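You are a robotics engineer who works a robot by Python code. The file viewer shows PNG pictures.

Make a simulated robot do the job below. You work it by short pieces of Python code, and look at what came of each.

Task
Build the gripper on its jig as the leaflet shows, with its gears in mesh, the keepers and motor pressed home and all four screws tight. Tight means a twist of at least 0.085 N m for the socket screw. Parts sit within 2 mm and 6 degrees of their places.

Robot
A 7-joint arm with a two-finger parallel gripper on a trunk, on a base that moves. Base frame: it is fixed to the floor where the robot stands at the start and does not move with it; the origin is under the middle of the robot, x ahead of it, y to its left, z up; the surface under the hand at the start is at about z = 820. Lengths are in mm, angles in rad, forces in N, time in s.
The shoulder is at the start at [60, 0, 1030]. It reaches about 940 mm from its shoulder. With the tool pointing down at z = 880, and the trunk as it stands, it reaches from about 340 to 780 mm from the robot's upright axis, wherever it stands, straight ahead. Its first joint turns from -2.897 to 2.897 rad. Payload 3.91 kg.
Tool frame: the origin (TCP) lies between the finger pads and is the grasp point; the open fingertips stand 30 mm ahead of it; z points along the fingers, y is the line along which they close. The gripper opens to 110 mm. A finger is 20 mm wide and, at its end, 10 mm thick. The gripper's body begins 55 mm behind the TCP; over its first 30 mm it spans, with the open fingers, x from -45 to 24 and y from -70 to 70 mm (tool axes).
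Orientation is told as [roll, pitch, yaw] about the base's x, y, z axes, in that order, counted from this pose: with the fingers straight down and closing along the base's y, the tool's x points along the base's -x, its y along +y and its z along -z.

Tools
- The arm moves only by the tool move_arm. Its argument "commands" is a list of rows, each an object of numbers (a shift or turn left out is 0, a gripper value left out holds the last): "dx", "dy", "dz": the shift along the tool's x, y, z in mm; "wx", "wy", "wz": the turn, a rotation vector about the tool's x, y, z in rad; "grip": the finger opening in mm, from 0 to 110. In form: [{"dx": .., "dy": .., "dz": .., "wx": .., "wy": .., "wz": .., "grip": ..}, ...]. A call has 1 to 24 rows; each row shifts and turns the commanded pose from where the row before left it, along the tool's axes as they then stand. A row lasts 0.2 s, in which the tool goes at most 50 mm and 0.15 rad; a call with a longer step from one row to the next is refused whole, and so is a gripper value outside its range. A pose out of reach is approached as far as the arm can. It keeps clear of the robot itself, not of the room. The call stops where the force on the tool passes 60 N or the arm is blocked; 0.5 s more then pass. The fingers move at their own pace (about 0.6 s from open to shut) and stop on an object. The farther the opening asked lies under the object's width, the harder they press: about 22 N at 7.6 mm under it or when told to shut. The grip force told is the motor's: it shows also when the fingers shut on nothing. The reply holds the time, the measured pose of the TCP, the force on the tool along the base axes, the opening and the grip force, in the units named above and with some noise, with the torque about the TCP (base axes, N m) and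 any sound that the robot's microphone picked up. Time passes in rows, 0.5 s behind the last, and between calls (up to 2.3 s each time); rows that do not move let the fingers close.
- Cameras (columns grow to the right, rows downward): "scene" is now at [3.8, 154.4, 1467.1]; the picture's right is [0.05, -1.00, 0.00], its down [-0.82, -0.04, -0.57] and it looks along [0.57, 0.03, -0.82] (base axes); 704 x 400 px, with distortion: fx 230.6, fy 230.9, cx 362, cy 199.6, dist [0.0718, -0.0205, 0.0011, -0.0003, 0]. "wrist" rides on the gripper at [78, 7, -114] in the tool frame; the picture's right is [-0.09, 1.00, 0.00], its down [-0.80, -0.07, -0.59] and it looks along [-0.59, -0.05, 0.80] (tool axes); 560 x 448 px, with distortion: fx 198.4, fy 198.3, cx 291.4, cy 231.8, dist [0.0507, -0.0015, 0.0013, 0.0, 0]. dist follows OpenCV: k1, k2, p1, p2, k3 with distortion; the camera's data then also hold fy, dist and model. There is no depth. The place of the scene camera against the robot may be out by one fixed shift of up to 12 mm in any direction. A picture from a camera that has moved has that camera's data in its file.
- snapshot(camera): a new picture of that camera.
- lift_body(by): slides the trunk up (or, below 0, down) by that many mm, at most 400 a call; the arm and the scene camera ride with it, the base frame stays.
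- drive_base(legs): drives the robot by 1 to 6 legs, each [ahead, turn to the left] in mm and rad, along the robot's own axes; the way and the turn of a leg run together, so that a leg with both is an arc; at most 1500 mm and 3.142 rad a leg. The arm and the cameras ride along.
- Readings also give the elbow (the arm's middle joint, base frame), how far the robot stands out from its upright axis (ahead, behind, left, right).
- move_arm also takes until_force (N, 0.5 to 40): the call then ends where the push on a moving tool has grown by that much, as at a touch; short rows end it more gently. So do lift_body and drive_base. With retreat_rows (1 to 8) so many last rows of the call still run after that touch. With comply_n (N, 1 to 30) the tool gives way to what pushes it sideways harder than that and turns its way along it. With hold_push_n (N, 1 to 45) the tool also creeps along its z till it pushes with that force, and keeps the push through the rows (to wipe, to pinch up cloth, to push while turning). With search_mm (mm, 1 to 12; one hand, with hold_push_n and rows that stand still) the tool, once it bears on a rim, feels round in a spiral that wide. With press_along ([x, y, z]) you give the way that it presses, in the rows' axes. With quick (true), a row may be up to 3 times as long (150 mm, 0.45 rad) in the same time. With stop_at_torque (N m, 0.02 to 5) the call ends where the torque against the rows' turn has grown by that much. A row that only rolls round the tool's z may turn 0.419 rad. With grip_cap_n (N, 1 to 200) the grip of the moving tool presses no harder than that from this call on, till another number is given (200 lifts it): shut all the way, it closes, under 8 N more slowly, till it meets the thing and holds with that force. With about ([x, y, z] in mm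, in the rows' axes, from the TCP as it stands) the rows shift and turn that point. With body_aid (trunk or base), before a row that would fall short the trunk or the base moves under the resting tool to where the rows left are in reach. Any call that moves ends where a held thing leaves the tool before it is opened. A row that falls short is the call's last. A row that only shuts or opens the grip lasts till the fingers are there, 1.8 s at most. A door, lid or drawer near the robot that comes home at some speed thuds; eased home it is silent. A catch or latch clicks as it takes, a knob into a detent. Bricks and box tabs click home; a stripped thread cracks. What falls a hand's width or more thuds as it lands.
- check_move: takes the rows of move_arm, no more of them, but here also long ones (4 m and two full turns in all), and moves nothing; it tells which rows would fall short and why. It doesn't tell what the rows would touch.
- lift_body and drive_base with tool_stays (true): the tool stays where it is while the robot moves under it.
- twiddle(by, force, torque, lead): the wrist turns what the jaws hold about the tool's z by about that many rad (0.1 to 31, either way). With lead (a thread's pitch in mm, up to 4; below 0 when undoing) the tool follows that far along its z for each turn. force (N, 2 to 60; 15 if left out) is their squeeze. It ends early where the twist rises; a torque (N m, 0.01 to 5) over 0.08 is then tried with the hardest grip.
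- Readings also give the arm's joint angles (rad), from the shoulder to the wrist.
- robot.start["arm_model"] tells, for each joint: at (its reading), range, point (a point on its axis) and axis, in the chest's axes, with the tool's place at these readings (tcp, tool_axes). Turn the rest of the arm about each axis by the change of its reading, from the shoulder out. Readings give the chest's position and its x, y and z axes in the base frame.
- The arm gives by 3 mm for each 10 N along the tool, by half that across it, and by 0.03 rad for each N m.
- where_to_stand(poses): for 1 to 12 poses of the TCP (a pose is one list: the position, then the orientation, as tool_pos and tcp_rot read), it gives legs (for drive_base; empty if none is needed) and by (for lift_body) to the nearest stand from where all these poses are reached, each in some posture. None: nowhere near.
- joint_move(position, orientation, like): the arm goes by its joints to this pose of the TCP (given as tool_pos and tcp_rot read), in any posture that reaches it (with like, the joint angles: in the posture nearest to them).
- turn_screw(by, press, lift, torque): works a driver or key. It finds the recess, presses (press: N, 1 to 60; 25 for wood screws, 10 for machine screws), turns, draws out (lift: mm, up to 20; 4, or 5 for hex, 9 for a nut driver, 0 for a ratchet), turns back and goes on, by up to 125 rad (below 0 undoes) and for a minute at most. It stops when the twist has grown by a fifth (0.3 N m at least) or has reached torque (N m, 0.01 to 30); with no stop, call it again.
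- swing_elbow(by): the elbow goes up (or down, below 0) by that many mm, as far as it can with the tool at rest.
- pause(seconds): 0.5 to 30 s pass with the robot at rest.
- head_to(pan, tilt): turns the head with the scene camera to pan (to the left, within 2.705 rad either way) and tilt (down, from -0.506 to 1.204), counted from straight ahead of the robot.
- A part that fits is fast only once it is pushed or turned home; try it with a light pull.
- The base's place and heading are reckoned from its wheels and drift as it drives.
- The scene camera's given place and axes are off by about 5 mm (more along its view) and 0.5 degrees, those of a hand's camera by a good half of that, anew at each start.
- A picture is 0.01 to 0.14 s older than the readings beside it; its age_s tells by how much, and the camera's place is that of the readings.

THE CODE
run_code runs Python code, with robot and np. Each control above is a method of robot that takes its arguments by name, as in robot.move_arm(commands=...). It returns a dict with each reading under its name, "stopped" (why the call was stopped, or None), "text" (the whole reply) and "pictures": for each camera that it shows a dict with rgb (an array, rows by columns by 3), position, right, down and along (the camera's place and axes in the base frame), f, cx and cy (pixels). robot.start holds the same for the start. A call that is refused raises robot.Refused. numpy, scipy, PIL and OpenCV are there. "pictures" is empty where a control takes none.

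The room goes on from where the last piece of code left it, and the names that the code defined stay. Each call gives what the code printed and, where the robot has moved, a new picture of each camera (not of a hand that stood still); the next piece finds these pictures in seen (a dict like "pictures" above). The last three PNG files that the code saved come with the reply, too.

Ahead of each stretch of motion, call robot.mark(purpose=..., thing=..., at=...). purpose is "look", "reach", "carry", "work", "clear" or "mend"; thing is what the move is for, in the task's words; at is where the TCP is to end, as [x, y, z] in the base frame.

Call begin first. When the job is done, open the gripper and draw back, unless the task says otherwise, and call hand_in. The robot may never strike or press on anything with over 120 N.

Request:
begin()

```text
The code runs in /workdir/runs/start0.
t: 0.0
tool_pos: [350.9, 227.4, 1087.6]
tcp_rot: [0.0, 0.0, 0.0]
ft_force: [0.6, -0.6, -0.5]
ft_torque: [0.01, 0.02, -0.02]
opening: 110.0
grasp_force: 0.1
joint angles: [-0.347, -0.003, 0.318, 2.023, 0.002, 1.122, 0.665]
elbow: [87.6, 23.1, 1412.6]
trunk travel left (down, up): [-475.0, 135.0]
robot x, y, heading: [-1.7, -0.4, 0.003]
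stands out: [406.0, 250.0, 298.0, 258.0]
chest position: [-0.6, -0.3, 1029.3]
chest axes: [[1.0, 0.0, 0.0], [0.0, 1.0, -0.0001], [0.0, 0.0001, 1.0]]
head pan, tilt: [0.052, 0.969]
at 0 s; pictures: scene, wrist
```

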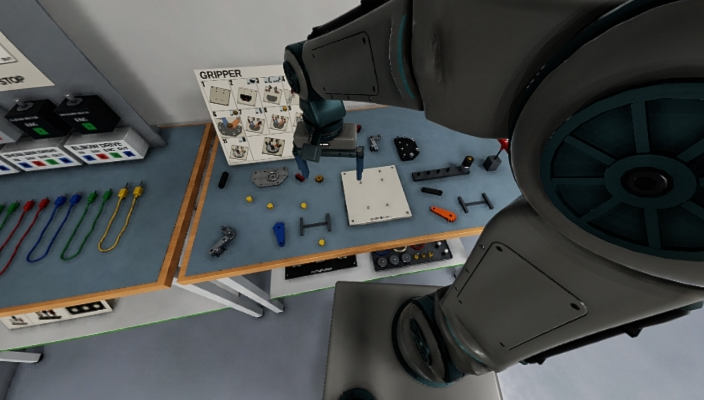

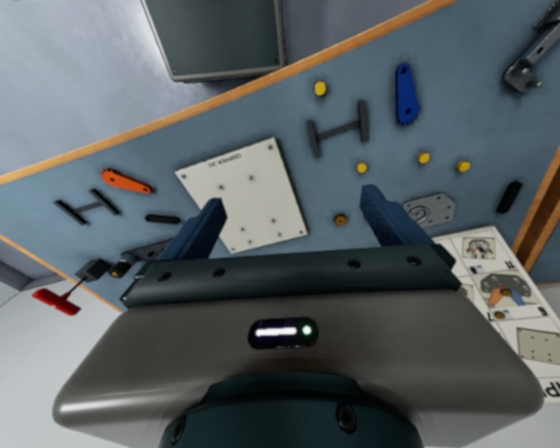

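```python
import numpy as np, cv2
from PIL import Image
print(robot.start.keys())
for k,v in robot.start.items():
    if k!='pictures': print(k,v)
for c,p in robot.start['pictures'].items():
    print(c,{k:(v if k!='rgb' else v.shape) for k,v in p.items()})
def zoom(p,box,s,name):
    im=Image.fromarray(p['rgb'] if isinstance(p,dict) else p).crop(box)
    im=im.resize((int(im.width*s),int(im.height*s)),Image.BICUBIC); im.save(name)
S0=robot.start['pictures']['scene']; W0=robot.start['pictures']['wrist']
zoom(S0,(185,55,325,175),8,'a.png')
zoom(S0,(190,120,530,280),4,'b.png')
zoom(W0,(0,0,560,448),2.5,'c.png')
```

```text
dict_keys(['stopped', 'text', 't', 'tool_pos', 'tcp_rot', 'ft_force', 'ft_torque', 'opening', 'grasp_force', 'joint angles', 'elbow', 'trunk travel left (down, up)', 'robot x, y, heading', 'stands out', 'chest position', 'chest axes', 'head pan, tilt', 'pictures', 'arm_model'])
stopped None
text t: 0.0
tool_pos: [350.9, 227.4, 1087.6]
tcp_rot: [0.0, 0.0, 0.0]
ft_force: [0.6, -0.6, -0.5]
ft_torque: [0.01, 0.02, -0.02]
opening: 110.0
grasp_force: 0.1
joint angles: [-0.347, -0.003, 0.318, 2.023, 0.002, 1.122, 0.665]
elbow: [87.6, 23.1, 1412.6]
trunk travel left (down, up): [-475.0, 135.0]
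robot x, y, heading: [-1.7, -0.4, 0.003]
stands out: [406.0, 250.0, 298.0, 258.0]
chest position: [-0.6, -0.3, 1029.3]
chest axes: [[1.0, 0.0, 0.0], [0.0, 1.0, -0.0001], [0.0, 0.0001, 1.0]]
head pan, tilt: [0.052, 0.969]
t 0.0
tool_pos [350.9, 227.4, 1087.6]
tcp_rot [0.0, 0.0, 0.0]
ft_force [0.6, -0.6, -0.5]
ft_torque [0.01, 0.02, -0.02]
opening 110.0
grasp_force 0.1
joint angles [-0.347, -0.003, 0.318, 2.023, 0.002, 1.122, 0.665]
elbow [87.6, 23.1, 1412.6]
trunk travel left (down, up) [-475.0, 135.0]
robot x, y, heading [-1.7, -0.4, 0.003]
stands out [406.0, 250.0, 298.0, 258.0]
chest position [-0.6, -0.3, 1029.3]
chest axes [[1.0, 0.0, 0.0], [0.0, 1.0, -0.0001], [0.0, 0.0001, 1.0]]
head pan, tilt [0.052, 0.969]
arm_model {'at': [-0.34645, -0.00279, 0.31835, 2.02196, 0.00087, 1.12207, 0.66445], 'range': [[-2.86234, 2.86234], [-1.46608, 2.05949], [-2.56563, 2.56563], [0.03491, 2.56563], [-2.86234, 2.86234], [-2.00713, 2.00713], [-3.00197, 3.00197]], 'point': [[60.0, -0.1, -159.9], [60.0, -0.1, 0.1], [59.7, -0.3, 114.1], [88.8, 22.8, 380.2], [181.1, 95.1, 365.7], [349.9, 227.4, 262.4], [349.9, 227.4, 192.4]], 'axis': [[0.0, 0.0001, -1.0], [-0.3396, 0.9406, 0.0001], [-0.0026, -0.0011, 1.0], [-0.6169, 0.787, -0.0008], [0.7094, 0.5556, -0.4337], [-0.6166, 0.7873, 0.0001], [0.0, 0.0001, -1.0]], 'slides': [False, False, False, False, False, False, False], 'tcp': [349.9, 227.4, 57.4], 'tool_axes': [[-1.0, 0.0001, 0.0], [0.0001, 1.0, 0.0001], [0.0, 0.0001, -1.0]]}
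scene {'position': array([   3.8,  154.4, 1467.1]), 'right': array([ 5.150e-02, -9.987e-01,  1.000e-04]), 'down': array([-0.8227, -0.0425, -0.5668]), 'along': array([ 0.5661,  0.0291, -0.8238]), 'f': 230.6, 'cx': 362.0, 'cy': 199.6, 'fy': 230.9, 'dist': array([ 0.0718, -0.0205,  0.0011, -0.0003,  0.    ]), 'model': 'radial', 'age_s': 0.045, 'rgb': (400, 704, 3)}
wrist {'position': array([ 272.1,  234.4, 1201. ]), 'right': array([0.0881, 0.9961, 0.001 ]), 'down': array([ 0.8009, -0.0714,  0.5945]), 'along': array([ 0.5923, -0.0516, -0.8041]), 'f': 198.4, 'cx': 291.4, 'cy': 231.8, 'fy': 198.3, 'dist': array([ 0.0507, -0.0015,  0.0013,  0.    ,  0.    ]), 'model': 'radial', 'age_s': 0.047, 'rgb': (448, 560, 3)}
at 0 s; pictures: a.png, b.png, c.png
```

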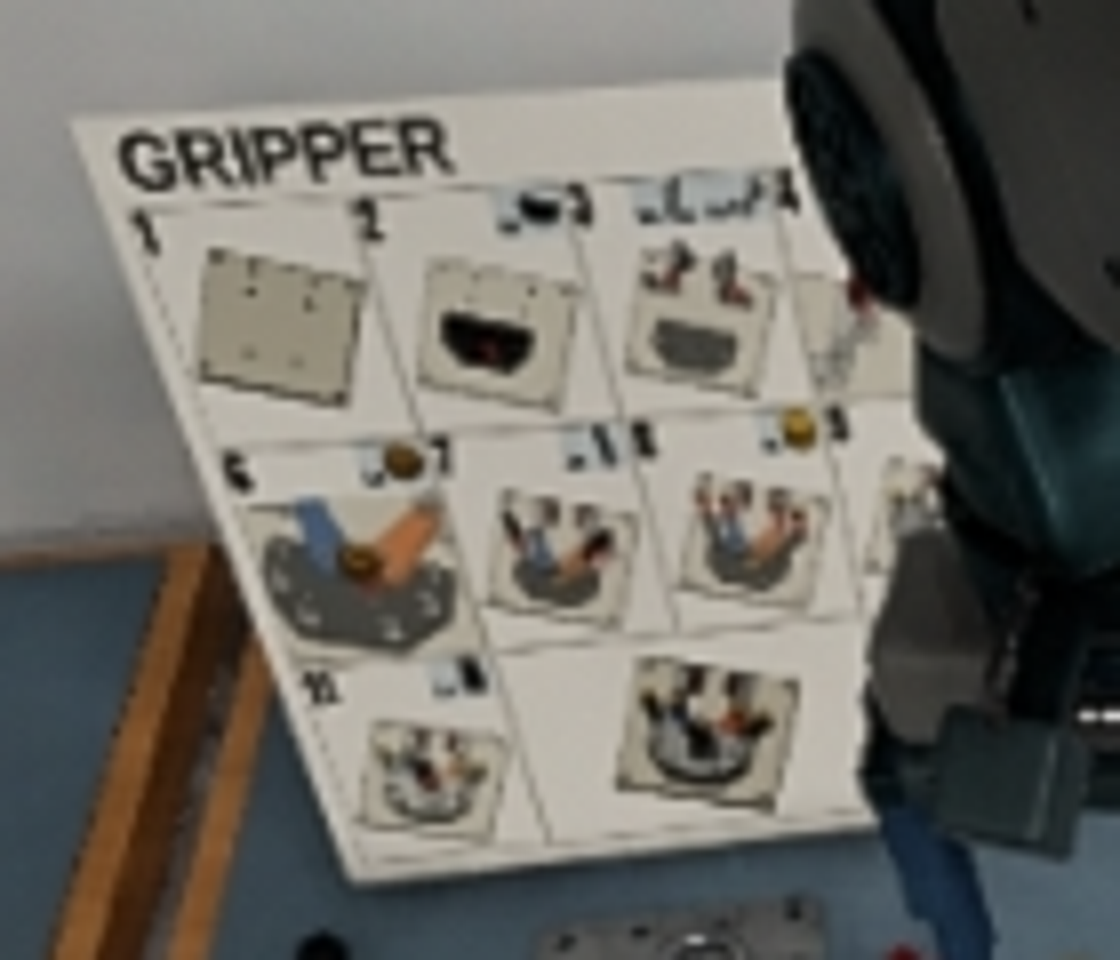

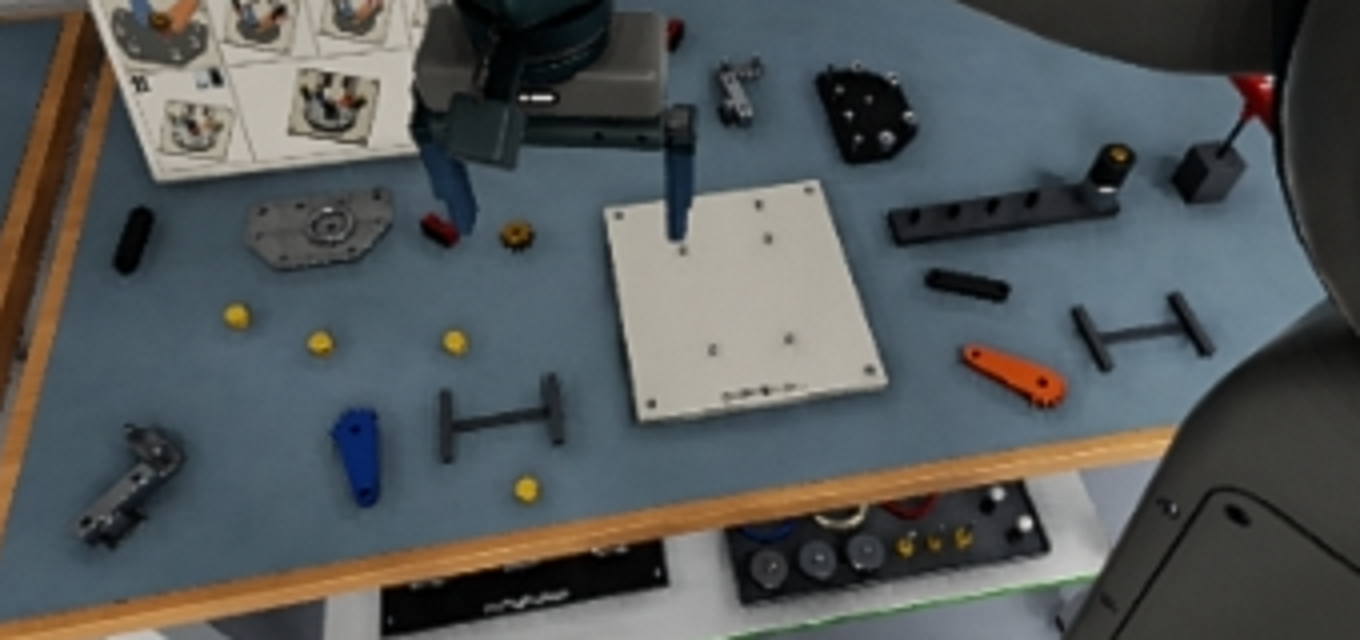

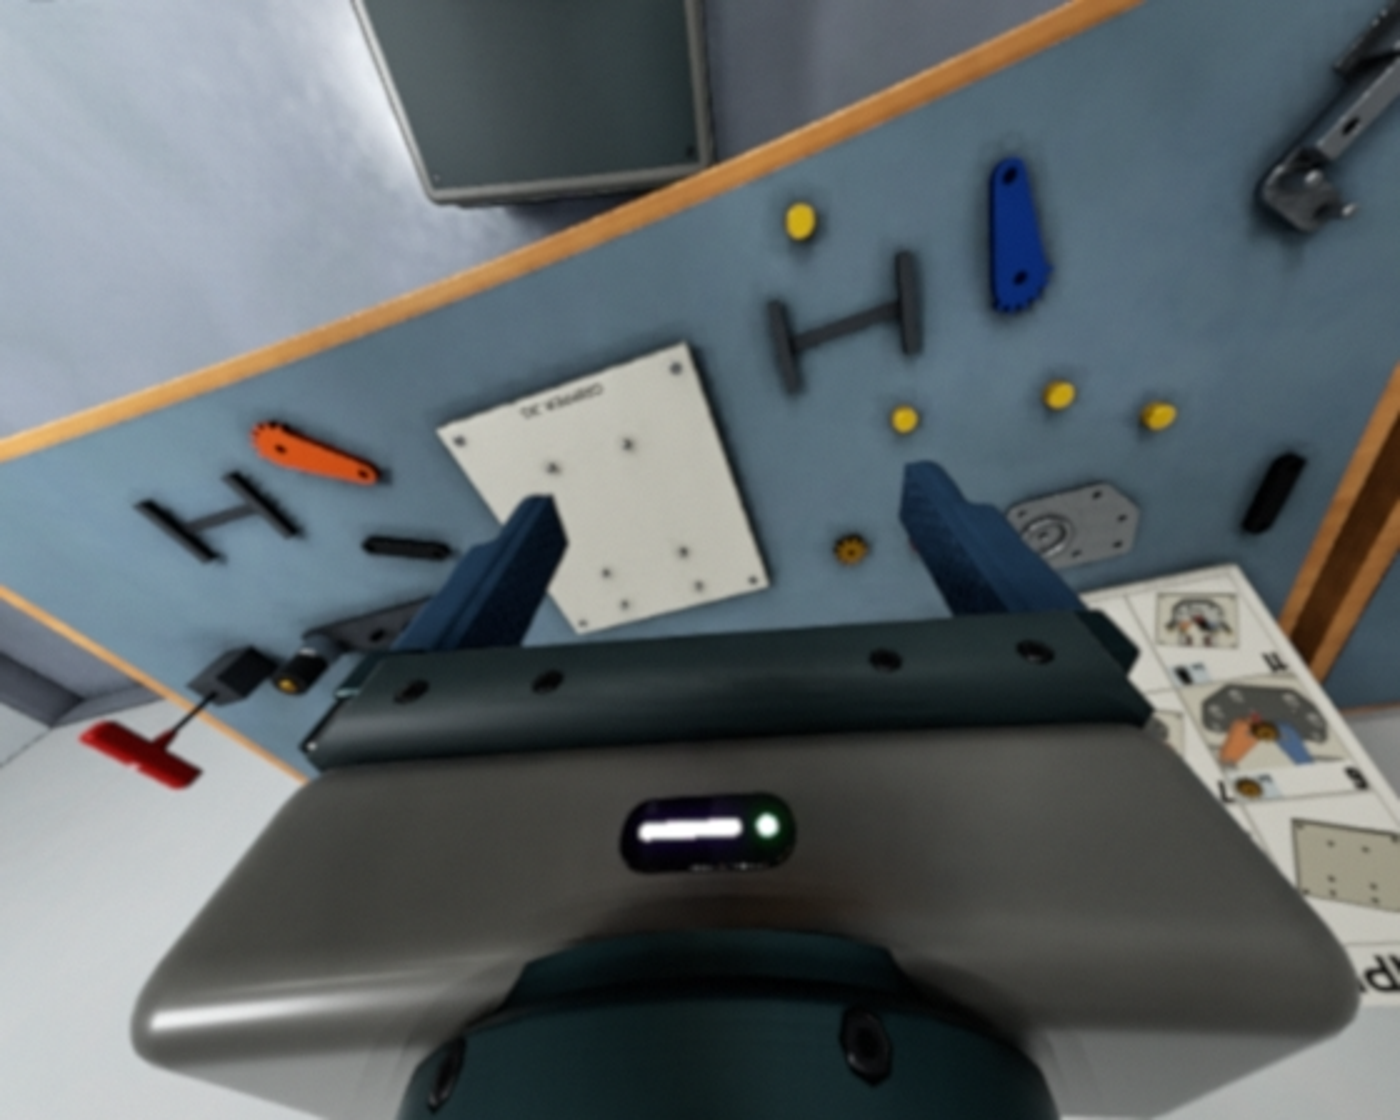

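```python
import time, datetime
from scipy.spatial.transform import Rotation as Rot
def Kd(p): return np.array([[p['f'],0,p['cx']],[0,p.get('fy',p['f']),p['cy']],[0,0,1.]]), np.array(p['dist'],float)
def Rc(p):
    M=np.array([p['right'],p['down'],p['along']],float).T
    u,s,vt=np.linalg.svd(M); return u@vt
def ray(p,uv):
    K,d=Kd(p)
    n=cv2.undistortPointsIter(np.array(uv,float).reshape(-1,1,2),K,d,None,None,(3,50,1e-9)).reshape(-1,2)
    v=np.c_[n,np.ones(len(n))]@Rc(p).T
    return v/np.linalg.norm(v,axis=1,keepdims=True)
def onz(p,uv,z):
    v=ray(p,uv); o=np.array(p['position'],float)
    r=o+v*((z-o[2])/v[:,2])[:,None]
    return r[0] if np.ndim(uv)==1 else r
def proj(p,X):
    K,d=Kd(p); X=np.array(X,float); one=X.ndim==1
    c=(X.reshape(-1,3)-p['position'])@Rc(p)
    x=c[:,0]/c[:,2]; y=c[:,1]/c[:,2]; r2=x*x+y*y
    f=1+d[0]*r2+d[1]*r2*r2+d[4]*r2**3
    xd=x*f+2*d[2]*x*y+d[3]*(r2+2*x*x); yd=y*f+d[2]*(r2+2*y*y)+2*d[3]*x*y
    r=np.c_[K[0,0]*xd+K[0,2],K[1,1]*yd+K[1,2]]
    r[c[:,2]<=0]=-1e4
    return r[0] if one else r
def tri(obs):
    A=np.zeros((3,3)); b=np.zeros(3)
    for p,uv in obs:
        v=ray(p,uv)[0]; P=np.eye(3)-np.outer(v,v); A+=P; b+=P@p['position']
    X=np.linalg.solve(A,b)
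    return X,[np.round(proj(p,X)-uv,2) for p,uv in obs]
np.set_printoptions(precision=2,suppress=True,linewidth=160)
def sb(x,y): return (190+x/4-.5,120+y/4-.5)
def wc(x,y): return (x/2.5-.5,y/2.5-.5)
pairs={'jigNL':((640,420),(686,343)),'jigNR':((887,383),(438,430)),'jigFL':((604,208),(768,585)),'jigFR':((818,181),(580,633)),
'y1':((526,489),(800,220)),'y2':((455,342),(904,419)),'y3':((319,343),(1060,395)),'y4':((236,316),(1159,415)),'pinion':((517,234),(851,549)),'leafBL':((157,181),(1237,565)),'motor':((1119,153),(288,684))}
for k,(a,b) in pairs.items():
    print(k,*tri([(S0,sb(*a)),(W0,wc(*b))]),onz(S0,sb(*a),820),onz(W0,wc(*b),820))
def ortho(p,x0,x1,y0,y1,z,s,name=None,grid=None):
    xs=np.arange(x1,x0,-1/s); ys=np.arange(y1,y0,-1/s)
    X,Y=np.meshgrid(xs,ys,indexing='ij')
    uv=proj(p,np.c_[X.ravel(),Y.ravel(),np.full(X.size,z)]).reshape(X.shape+(2,)).astype(np.float32)
    im=cv2.remap(p['rgb'],uv[...,0],uv[...,1],cv2.INTER_CUBIC)
    if grid:
        im=im.copy()
        for x in np.arange(np.ceil(x0/grid)*grid,x1,grid):
            r=int(round((x1-x)*s)); cv2.line(im,(0,r),(12,r),(255,255,0),1); cv2.putText(im,'%d'%x,(14,r+4),0,.4,(255,255,0),1)
            for y in np.arange(np.ceil(y0/grid)*grid,y1,grid):
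                c=int(round((y1-y)*s)); cv2.drawMarker(im,(c,r),(0,255,0),cv2.MARKER_CROSS,5,1)
        for y in np.arange(np.ceil(y0/grid)*grid,y1,grid):
            c=int(round((y1-y)*s)); cv2.line(im,(c,0),(c,12),(255,255,0),1); cv2.putText(im,'%d'%y,(c-12,24),0,.4,(255,255,0),1)
    if name: Image.fromarray(im).save(name)
    return im
ortho(S0,200,800,-350,600,820,1.5,'a.png',50);ortho(W0,200,800,-350,600,820,1.5,'b.png',50);
```

```text
jigNL [335.06 204.99 854.26] [array([ 1.34, -0.68]), array([ 2.29, -1.78])] [350.96 211.87 820.  ] [343.72 197.71 820.  ]
jigNR [378.57  20.06 850.46] [array([ 0.31, -0.46]), array([ 0.43, -0.87])] [395.29  14.54 820.  ] [389.4  -0.1 820. ]
jigFL [473.73 243.61 932.78] [array([ 0.34, -0.45]), array([ 0.52, -0.89])] [570.64 263.46 820.  ] [561.06 246.13 820.  ]
jigFR [569.19  71.16 864.98] [array([-0.13,  0.63]), array([-0.12,  0.98])] [614.69  64.37 820.  ] [605.64  50.51 820.  ]
y1 [280.73 281.43 840.55] [array([ 2.42, -0.33]), array([ 4.76, -2.04])] [288.41 292.68 820.  ] [282.96 276.93 820.  ]
y2 [406.37 359.13 834.62] [array([2.35, 0.33]), array([ 4.36, -0.24])] [416.6  371.89 820.  ] [411.39 355.98 820.  ]
y3 [412.6  481.02 808.68] [array([1.93, 1.25]), array([4.01, 1.41])] [410.1 483.  820. ] [405.18 466.   820.  ]
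y4 [440.14 563.67 801.4 ] [array([1.41, 1.44]), array([3.17, 1.94])] [433.49 558.74 820.  ] [427.94 541.21 820.  ]
pinion [469.89 309.7  902.05] [array([ 1.92, -0.4 ]), array([ 3.37, -1.18])] [535.31 338.89 820.  ] [526.69 322.99 820.  ]
leafBL [605.43 703.51 786.55] [array([0.26, 0.83]), array([0.68, 1.25])] [579.89 678.98 820.  ] [574.85 662.59 820.  ]
motor [ 575.49 -173.81  899.91] [array([-0.24,  1.44]), array([-0.31,  2.24])] [ 663.7  -222.47  820.  ] [ 647.67 -276.21  820.  ]
at 0 s; pictures: a.png, b.png
```

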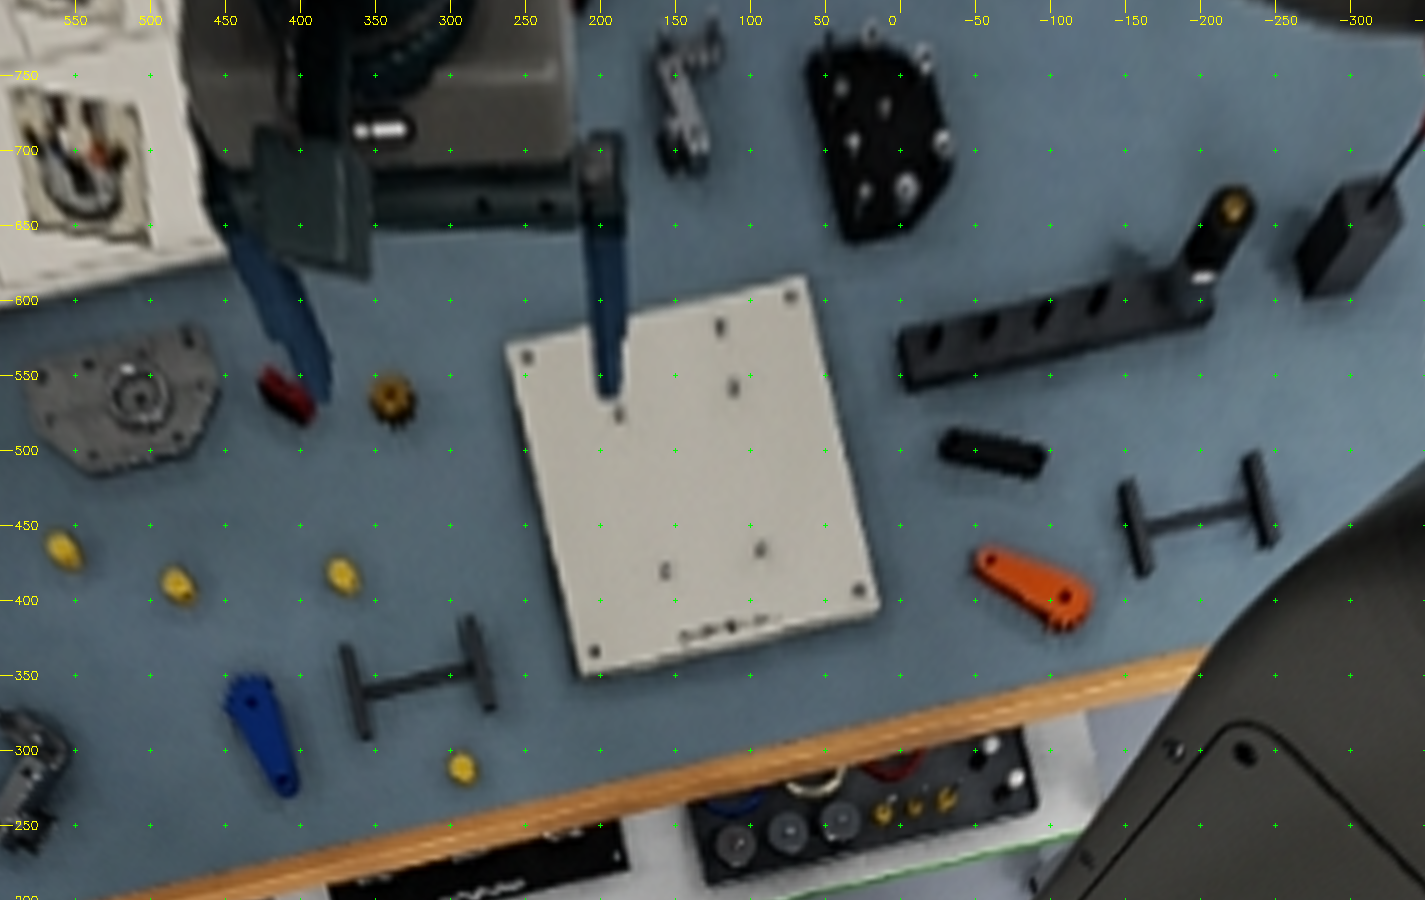

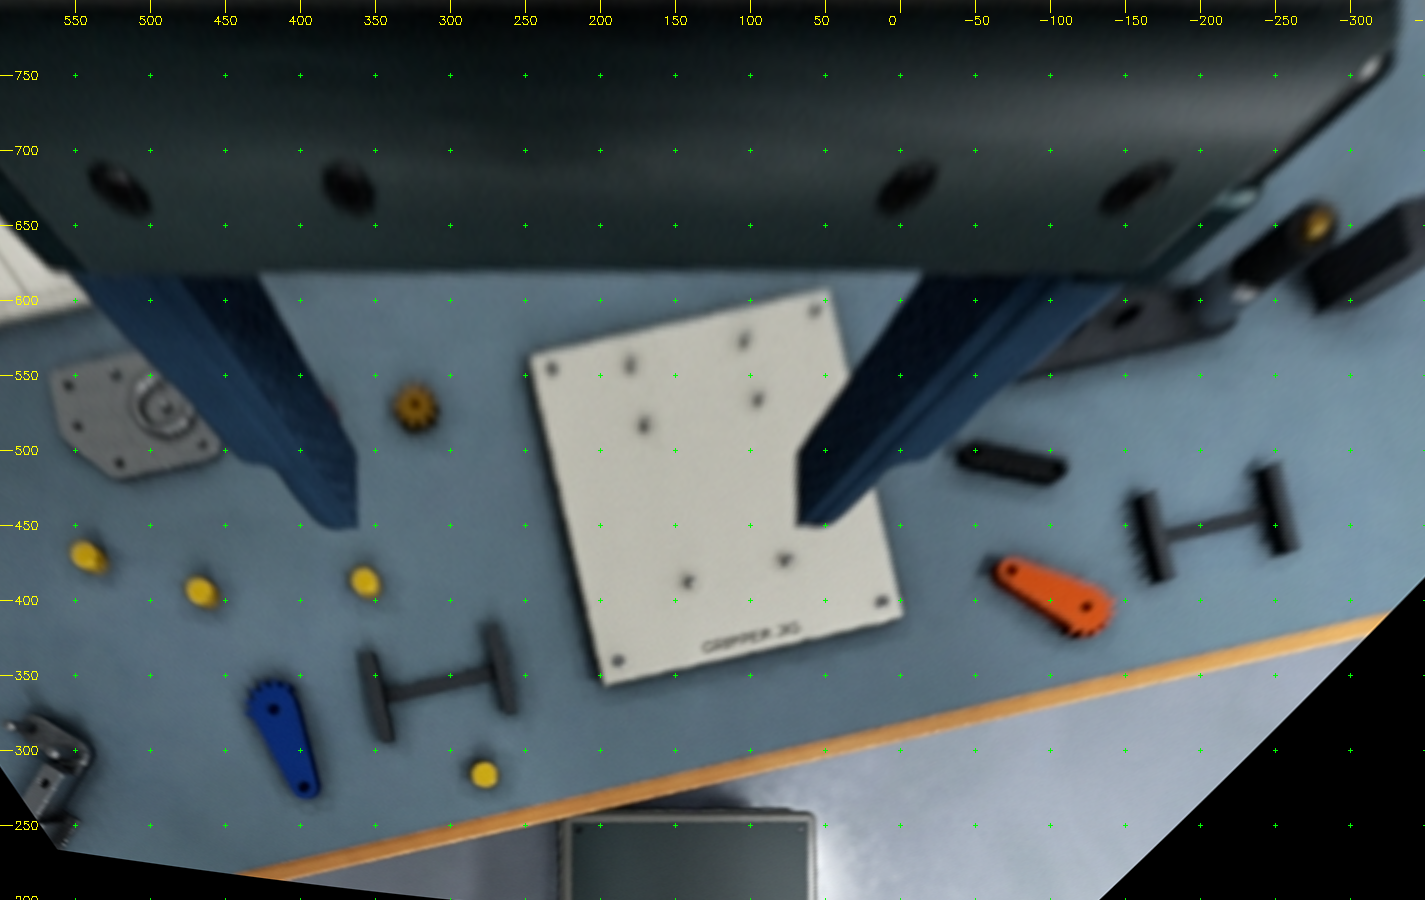

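```python
S0c=dict(S0); S0c['position']=S0['position']+np.array([-7,-15.5,0])
th=np.radians(12.5); U=np.array([np.cos(th),np.sin(th),0]); L=np.array([-np.sin(th),np.cos(th),0])
def sa(x,y): return (185+x/8-.5,55+y/8-.5)
BL=onz(S0c,sa(352,882),821); print(BL, onz(S0c,sa(870,828),821))
v=ray(S0c,sa(70,118))[0]; t=((BL-S0c['position'])@L)/(v@L); TL=S0c['position']+t*v; print(TL,np.linalg.norm(TL-BL),np.degrees(np.arctan2((TL-BL)[2],(TL-BL)@U)))
up=(TL-BL)/np.linalg.norm(TL-BL)
def planeview(p,O,ex,ey,w,h,s,name=None):
    a=np.arange(w[0],w[1],1/s); b=np.arange(h[1],h[0],-1/s)
    B,A=np.meshgrid(b,a,indexing='ij')
    X=O+A.ravel()[:,None]*ex+B.ravel()[:,None]*ey
    uv=proj(p,X).reshape(A.shape+(2,)).astype(np.float32)
    im=cv2.remap(p['rgb'],uv[...,0],uv[...,1],cv2.INTER_CUBIC)
    if name: Image.fromarray(im).save(name)
    return im
planeview(S0c,BL,-L,up,(-20,450),(-20,330),3,'a.png');
```

```text
[571.94 663.56 821.  ] [621.02 435.83 821.  ]
[ 719.62  696.29 1084.48] 303.81157552282076 60.139721145556805
at 0 s; pictures: a.png
```

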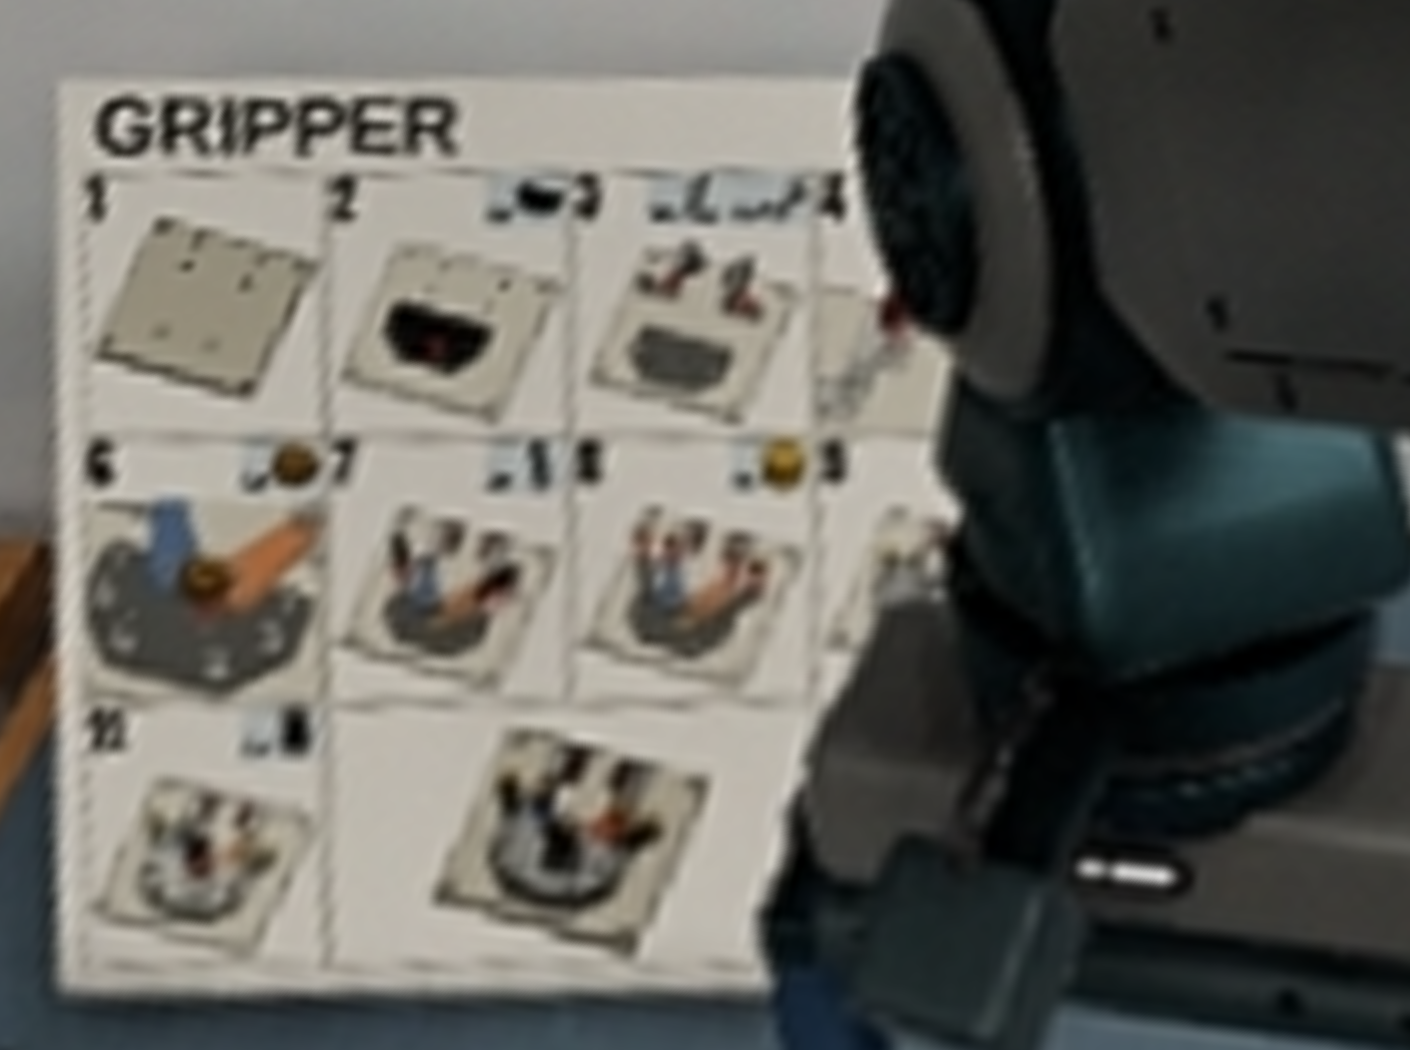

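```python
from scipy.spatial.transform import Slerp
R0=np.diag([-1.,1,-1])
def Rof(rpy): return Rot.from_euler('xyz',rpy).as_matrix()@R0
def rpyof(R): return Rot.from_matrix(R@R0).as_euler('xyz')
def Rd(yaw,pitch=0,roll=0): return Rof([np.radians(roll),np.radians(pitch),np.radians(yaw)])
class St: pass
st=St(); st.r=robot.start; st.p=np.array(robot.start['tool_pos'],float); st.R=Rof(robot.start['tcp_rot']); st.g=110
LOG=[]; PIC={}
def upd(r,sync=False,show=True):
    st.r=r; LOG.append(r)
    st.mp=np.array(r['tool_pos'],float); st.mR=Rof(r['tcp_rot'])
    if sync or r['stopped']: st.p=st.mp.copy(); st.R=st.mR.copy()
    if show:
        print('t',r['t'],'pos',r['tool_pos'],'rot',np.round(np.degrees(r['tcp_rot']),2),'F',r['ft_force'],'T',r['ft_torque'],'open',r['opening'],'gf',r['grasp_force'],'| stop:',r['stopped'])
        known=('t:','tool_pos','tcp_rot','ft_force','ft_torque','opening','grasp_force','joint angles','elbow','trunk travel','robot x','stands out','chest','head pan')
        ex=[l for l in r['text'].split('\n') if not l.startswith(known)]
        if ex: print('   ',ex)
    return r
def mkrows(poses,p=None,R=None):
    p=st.p.copy() if p is None else p; R=st.R.copy() if R is None else R
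    rows=[]
    for q,Q,g in poses:
        d=R.T@(q-p); w=Rot.from_matrix(R.T@Q).as_rotvec()
        row=dict(dx=d[0],dy=d[1],dz=d[2],wx=w[0],wy=w[1],wz=w[2])
        row={k:round(float(v),5) for k,v in row.items()}
        if g is not None: row['grip']=float(g)
        rows.append(row); p=np.array(q,float); R=Q
    return rows
def plan(wps,v=45,w=0.135,blend=25,ease=True):
    # wps: list of (pos,R or None,grip or None); corners are rounded, speed eased
    P=[st.p.copy()];Rs=[st.R.copy()];G=[None]
    for x in wps:
        P.append(np.array(x[0],float)); Rs.append(x[1] if len(x)>1 and x[1] is not None else Rs[-1]); G.append(x[2] if len(x)>2 else None)
    T=[0]
    for i in range(1,len(P)):
        T.append(T[-1]+max(np.linalg.norm(P[i]-P[i-1])/v,Rot.from_matrix(Rs[i-1].T@Rs[i]).magnitude()/w,1e-3))
    T=np.array(T); sl=Slerp(T,Rot.from_matrix(np.array(Rs))); P=np.array(P)
    def lin(t): return np.array([np.interp(t,T,P[:,k]) for k in range(3)])
    def pos(t):
        for i in range(1,len(T)-1):
            h=min(blend/v,(T[i]-T[i-1])/2,(T[i+1]-T[i])/2)
            if abs(t-T[i])<h:
                s=(t-T[i]+h)/(2*h); return (1-s)**2*lin(T[i]-h)+2*s*(1-s)*P[i]+s*s*lin(T[i]+h)
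        return lin(t)
    tot=T[-1]
    if ease:
        n=max(1,int(np.ceil(tot)))
        while True:
            sp=np.minimum(1,np.minimum((np.arange(n)+1)/2.,(n-np.arange(n))/2.5))
            if sp.sum()>=tot or (n==1 and tot<.3): break
            n+=1
        ts=np.cumsum(sp)/sp.sum()*tot
    else:
        n=max(1,int(np.ceil(tot-1e-6))); ts=(np.arange(n)+1)/n*tot
    ts=np.clip(ts,0,tot); out=[]; seg0=0
    for t in ts:
        seg=min(max(np.searchsorted(T,t-1e-9),1),len(T)-1); g=None
        for s in range(seg0+1,seg+1):
            if G[s] is not None: g=G[s]
        seg0=seg
        out.append((pos(t),sl([t]).as_matrix()[0],g))
    return out
def run(poses,show=True,**kw):
    r=None
    k=int(np.ceil(len(poses)/24)); m=int(np.ceil(len(poses)/k))
    for i in range(0,len(poses),m):
        ch=poses[i:i+m]
        r=robot.move_arm(commands=mkrows(ch),**kw)
        st.p=np.array(ch[-1][0],float); st.R=ch[-1][1].copy()
        for c in ch:
            if c[2] is not None: st.g=c[2]
        upd(r,show=show)
        if r['stopped']: break
    return r
def go(*wps,v=45,w=0.135,blend=25,ease=True,hold=0,**kw):
    ps=plan(wps,v,w,blend,ease); ps+= [(ps[-1][0],ps[-1][1],None)]*hold
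    return run(ps,**kw)
def chk(*wps):
    P=[];R=st.R
    for x in wps:
        R=x[1] if len(x)>1 and x[1] is not None else R
        P.append((np.array(x[0],float),R,None))
    r=robot.check_move(commands=mkrows(P)); print(r['text'] if isinstance(r,dict) else r); return r
def snap(name,cam='wrist',n=4):
    rs=[robot.snapshot(camera=cam) for _ in range(n)]
    ps=[r['pictures'][cam] for r in rs]
    p=dict(ps[-1]); p['rgb']=np.clip(np.mean([q['rgb'].astype(float) for q in ps],0)+.5,0,255).astype(np.uint8)
    for k in ('position','right','down','along'): p[k]=np.mean([q[k] for q in ps],0)
    if 'tool_pos' in rs[0]:
        p['tp']=np.mean([r['tool_pos'] for r in rs],0); p['tR']=Rot.from_matrix(np.array([Rof(r['tcp_rot']) for r in rs])).mean().as_matrix(); p['open']=np.mean([r['opening'] for r in rs])
    PIC[name]=p; st.last=rs
    return p
def mark(purpose,thing,at): robot.mark(purpose=purpose,thing=thing,at=[round(float(x),1) for x in at])
nrm=U*np.sin(np.radians(60))-np.array([0,0,.5])
Rl=Rd(12.5,-60); print(Rl)
camt=np.array([78,7,-114.])
cam=BL-L*215+up*75-nrm*225
pl=cam-Rl@camt; print(cam,pl)
chk((pl,Rl))
r=robot.snapshot(camera='wrist'); print(r.keys(), r['text'])
```

```text
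[[-0.49 -0.22  0.85]
 [-0.11  0.98  0.19]
 [-0.87  0.   -0.5 ]]
[464.69 419.56 998.54] [ 600.67  442.53 1009.09]
every row is in reach
dict_keys(['stopped', 'text', 'taken', 'pictures']) taken
at 0 s; pictures: scene, wrist
```

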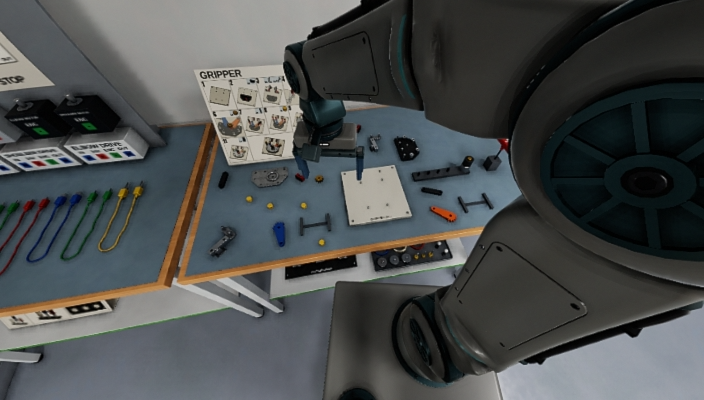

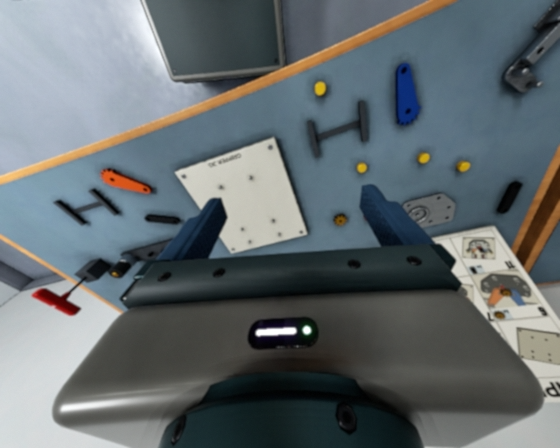

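```python
mark('look','leaflet',pl)
go((pl,Rl))
p=snap('leaf1'); s=snap('scene1','scene')
planeview(p,BL,-L,up,(-10,440),(-10,310),3.4,'a.png');
zoom(s,(190,40,560,280),4,'b.png')
```

```text
t 2.7 pos [599.5, 444.8, 1009.7] rot [ -0.11 -60.1   12.55] F [-0.4, -0.4, -0.1] T [-0.01, 0.01, 0.01] open 110.0 gf 0.1 | stop: None
    ["joints allow a turn about the tool's z of: [0.873, -5.061]"]
at 3 s; pictures: scene, wrist, a.png, b.png
```

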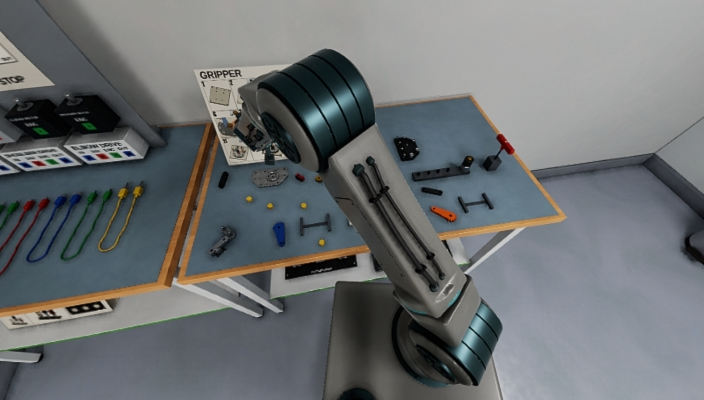

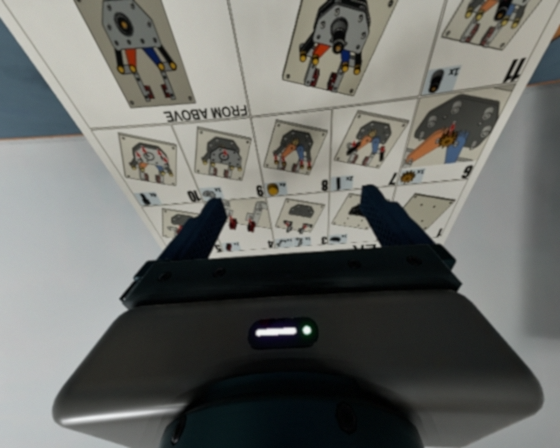

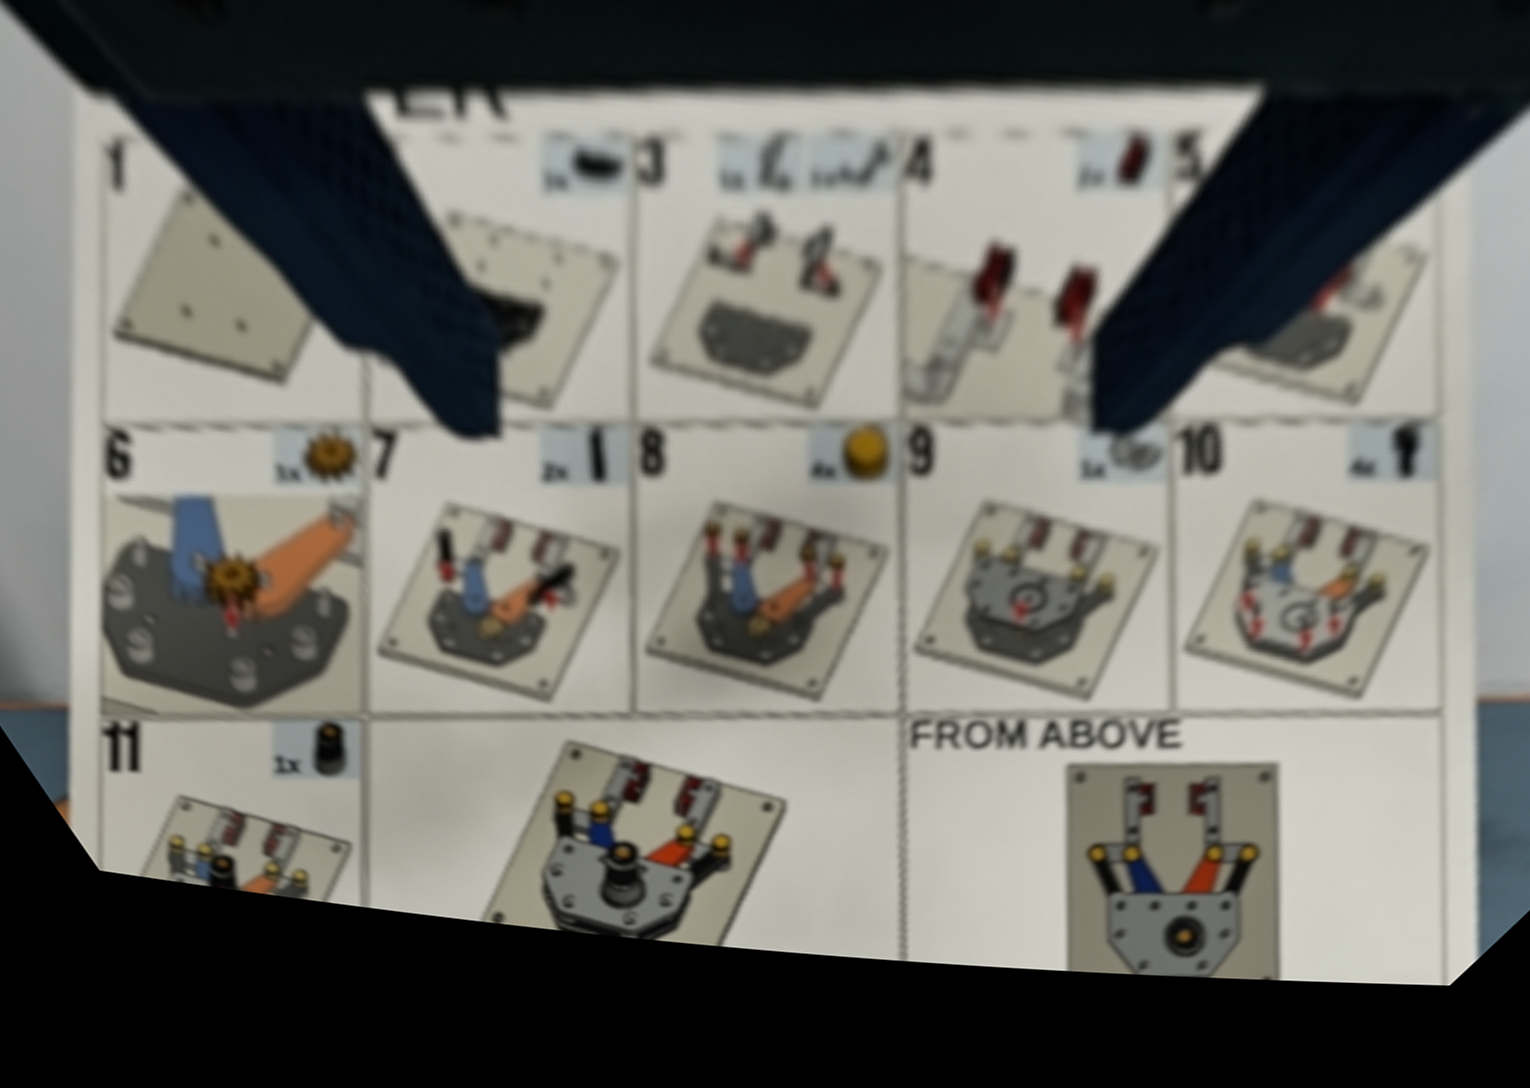

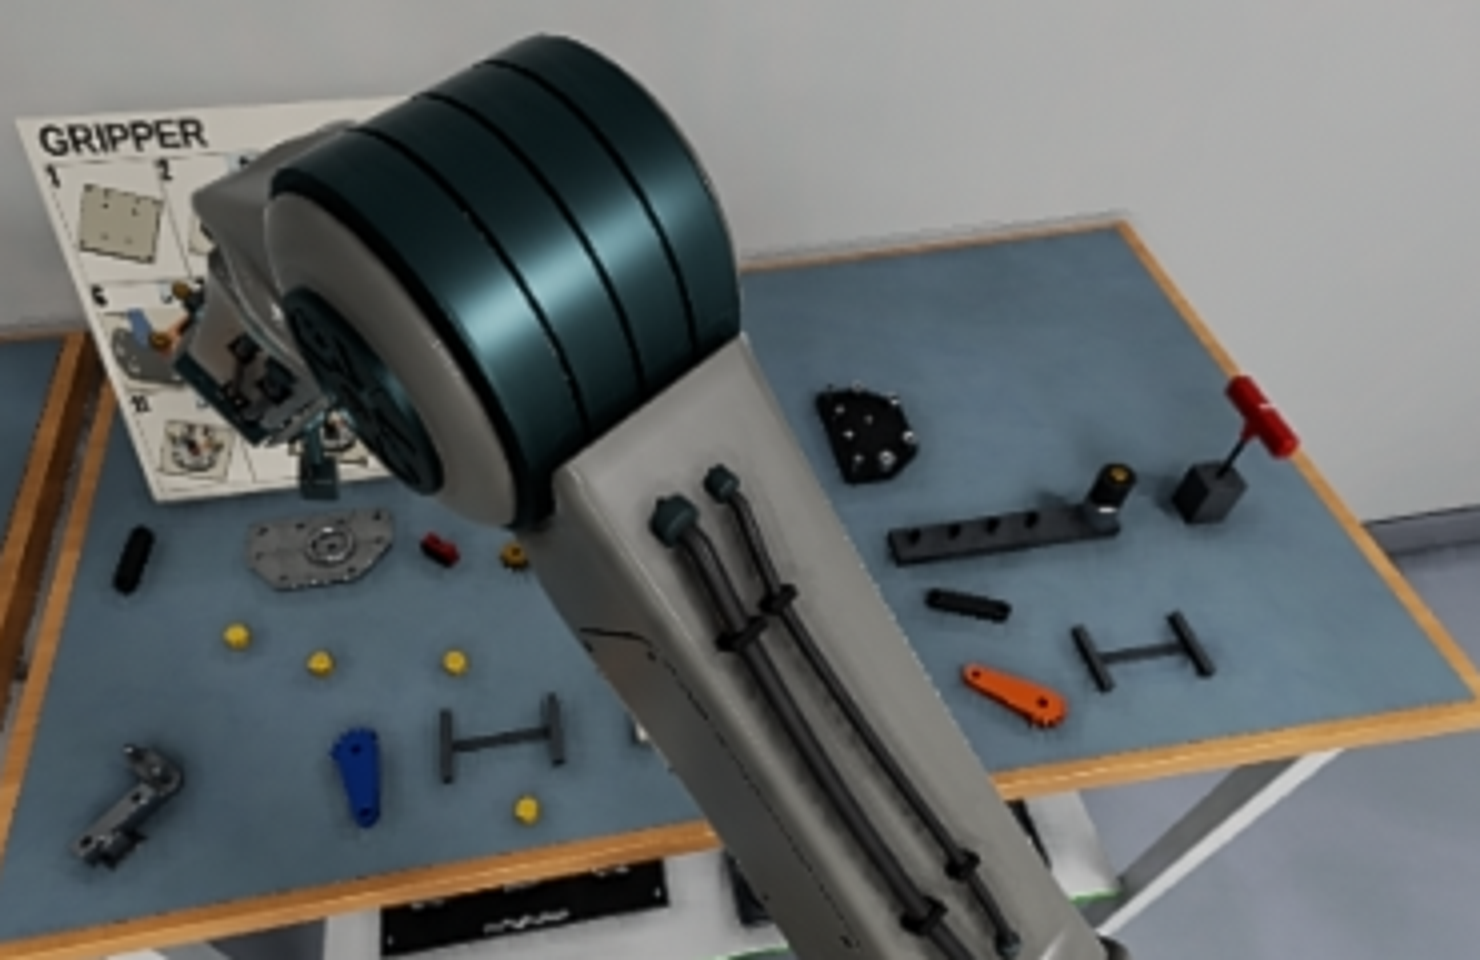

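```python
planeview(p,BL,-L,up,(250,420),(10,110),8,'b.png');
cam=BL-L*285+up*200-nrm*170
pl2=cam-Rl@camt; print(pl2); chk((pl2,Rl))
mark('look','leaflet',pl2)
go((pl2,Rl))
p=snap('leaf2'); s=snap('scene2','scene')
planeview(p,BL,-L,up,(90,420),(175,285),5.5,'a.png');
zoom(s,(190,90,560,280),4,'c.png')
```

```text
[ 723.09  397.97 1090.  ]
every row is in reach
t 4.1 pos [722.4, 397.3, 1089.3] rot [ -0.06 -59.93  12.61] F [0.3, 0.0, -1.2] T [-0.01, 0.01, 0.01] open 110.0 gf 0.1 | stop: None
    ["joints allow a turn about the tool's z of: [3.316, -4.363]"]
at 4 s; pictures: scene, wrist, b.png, a.png, c.png
```

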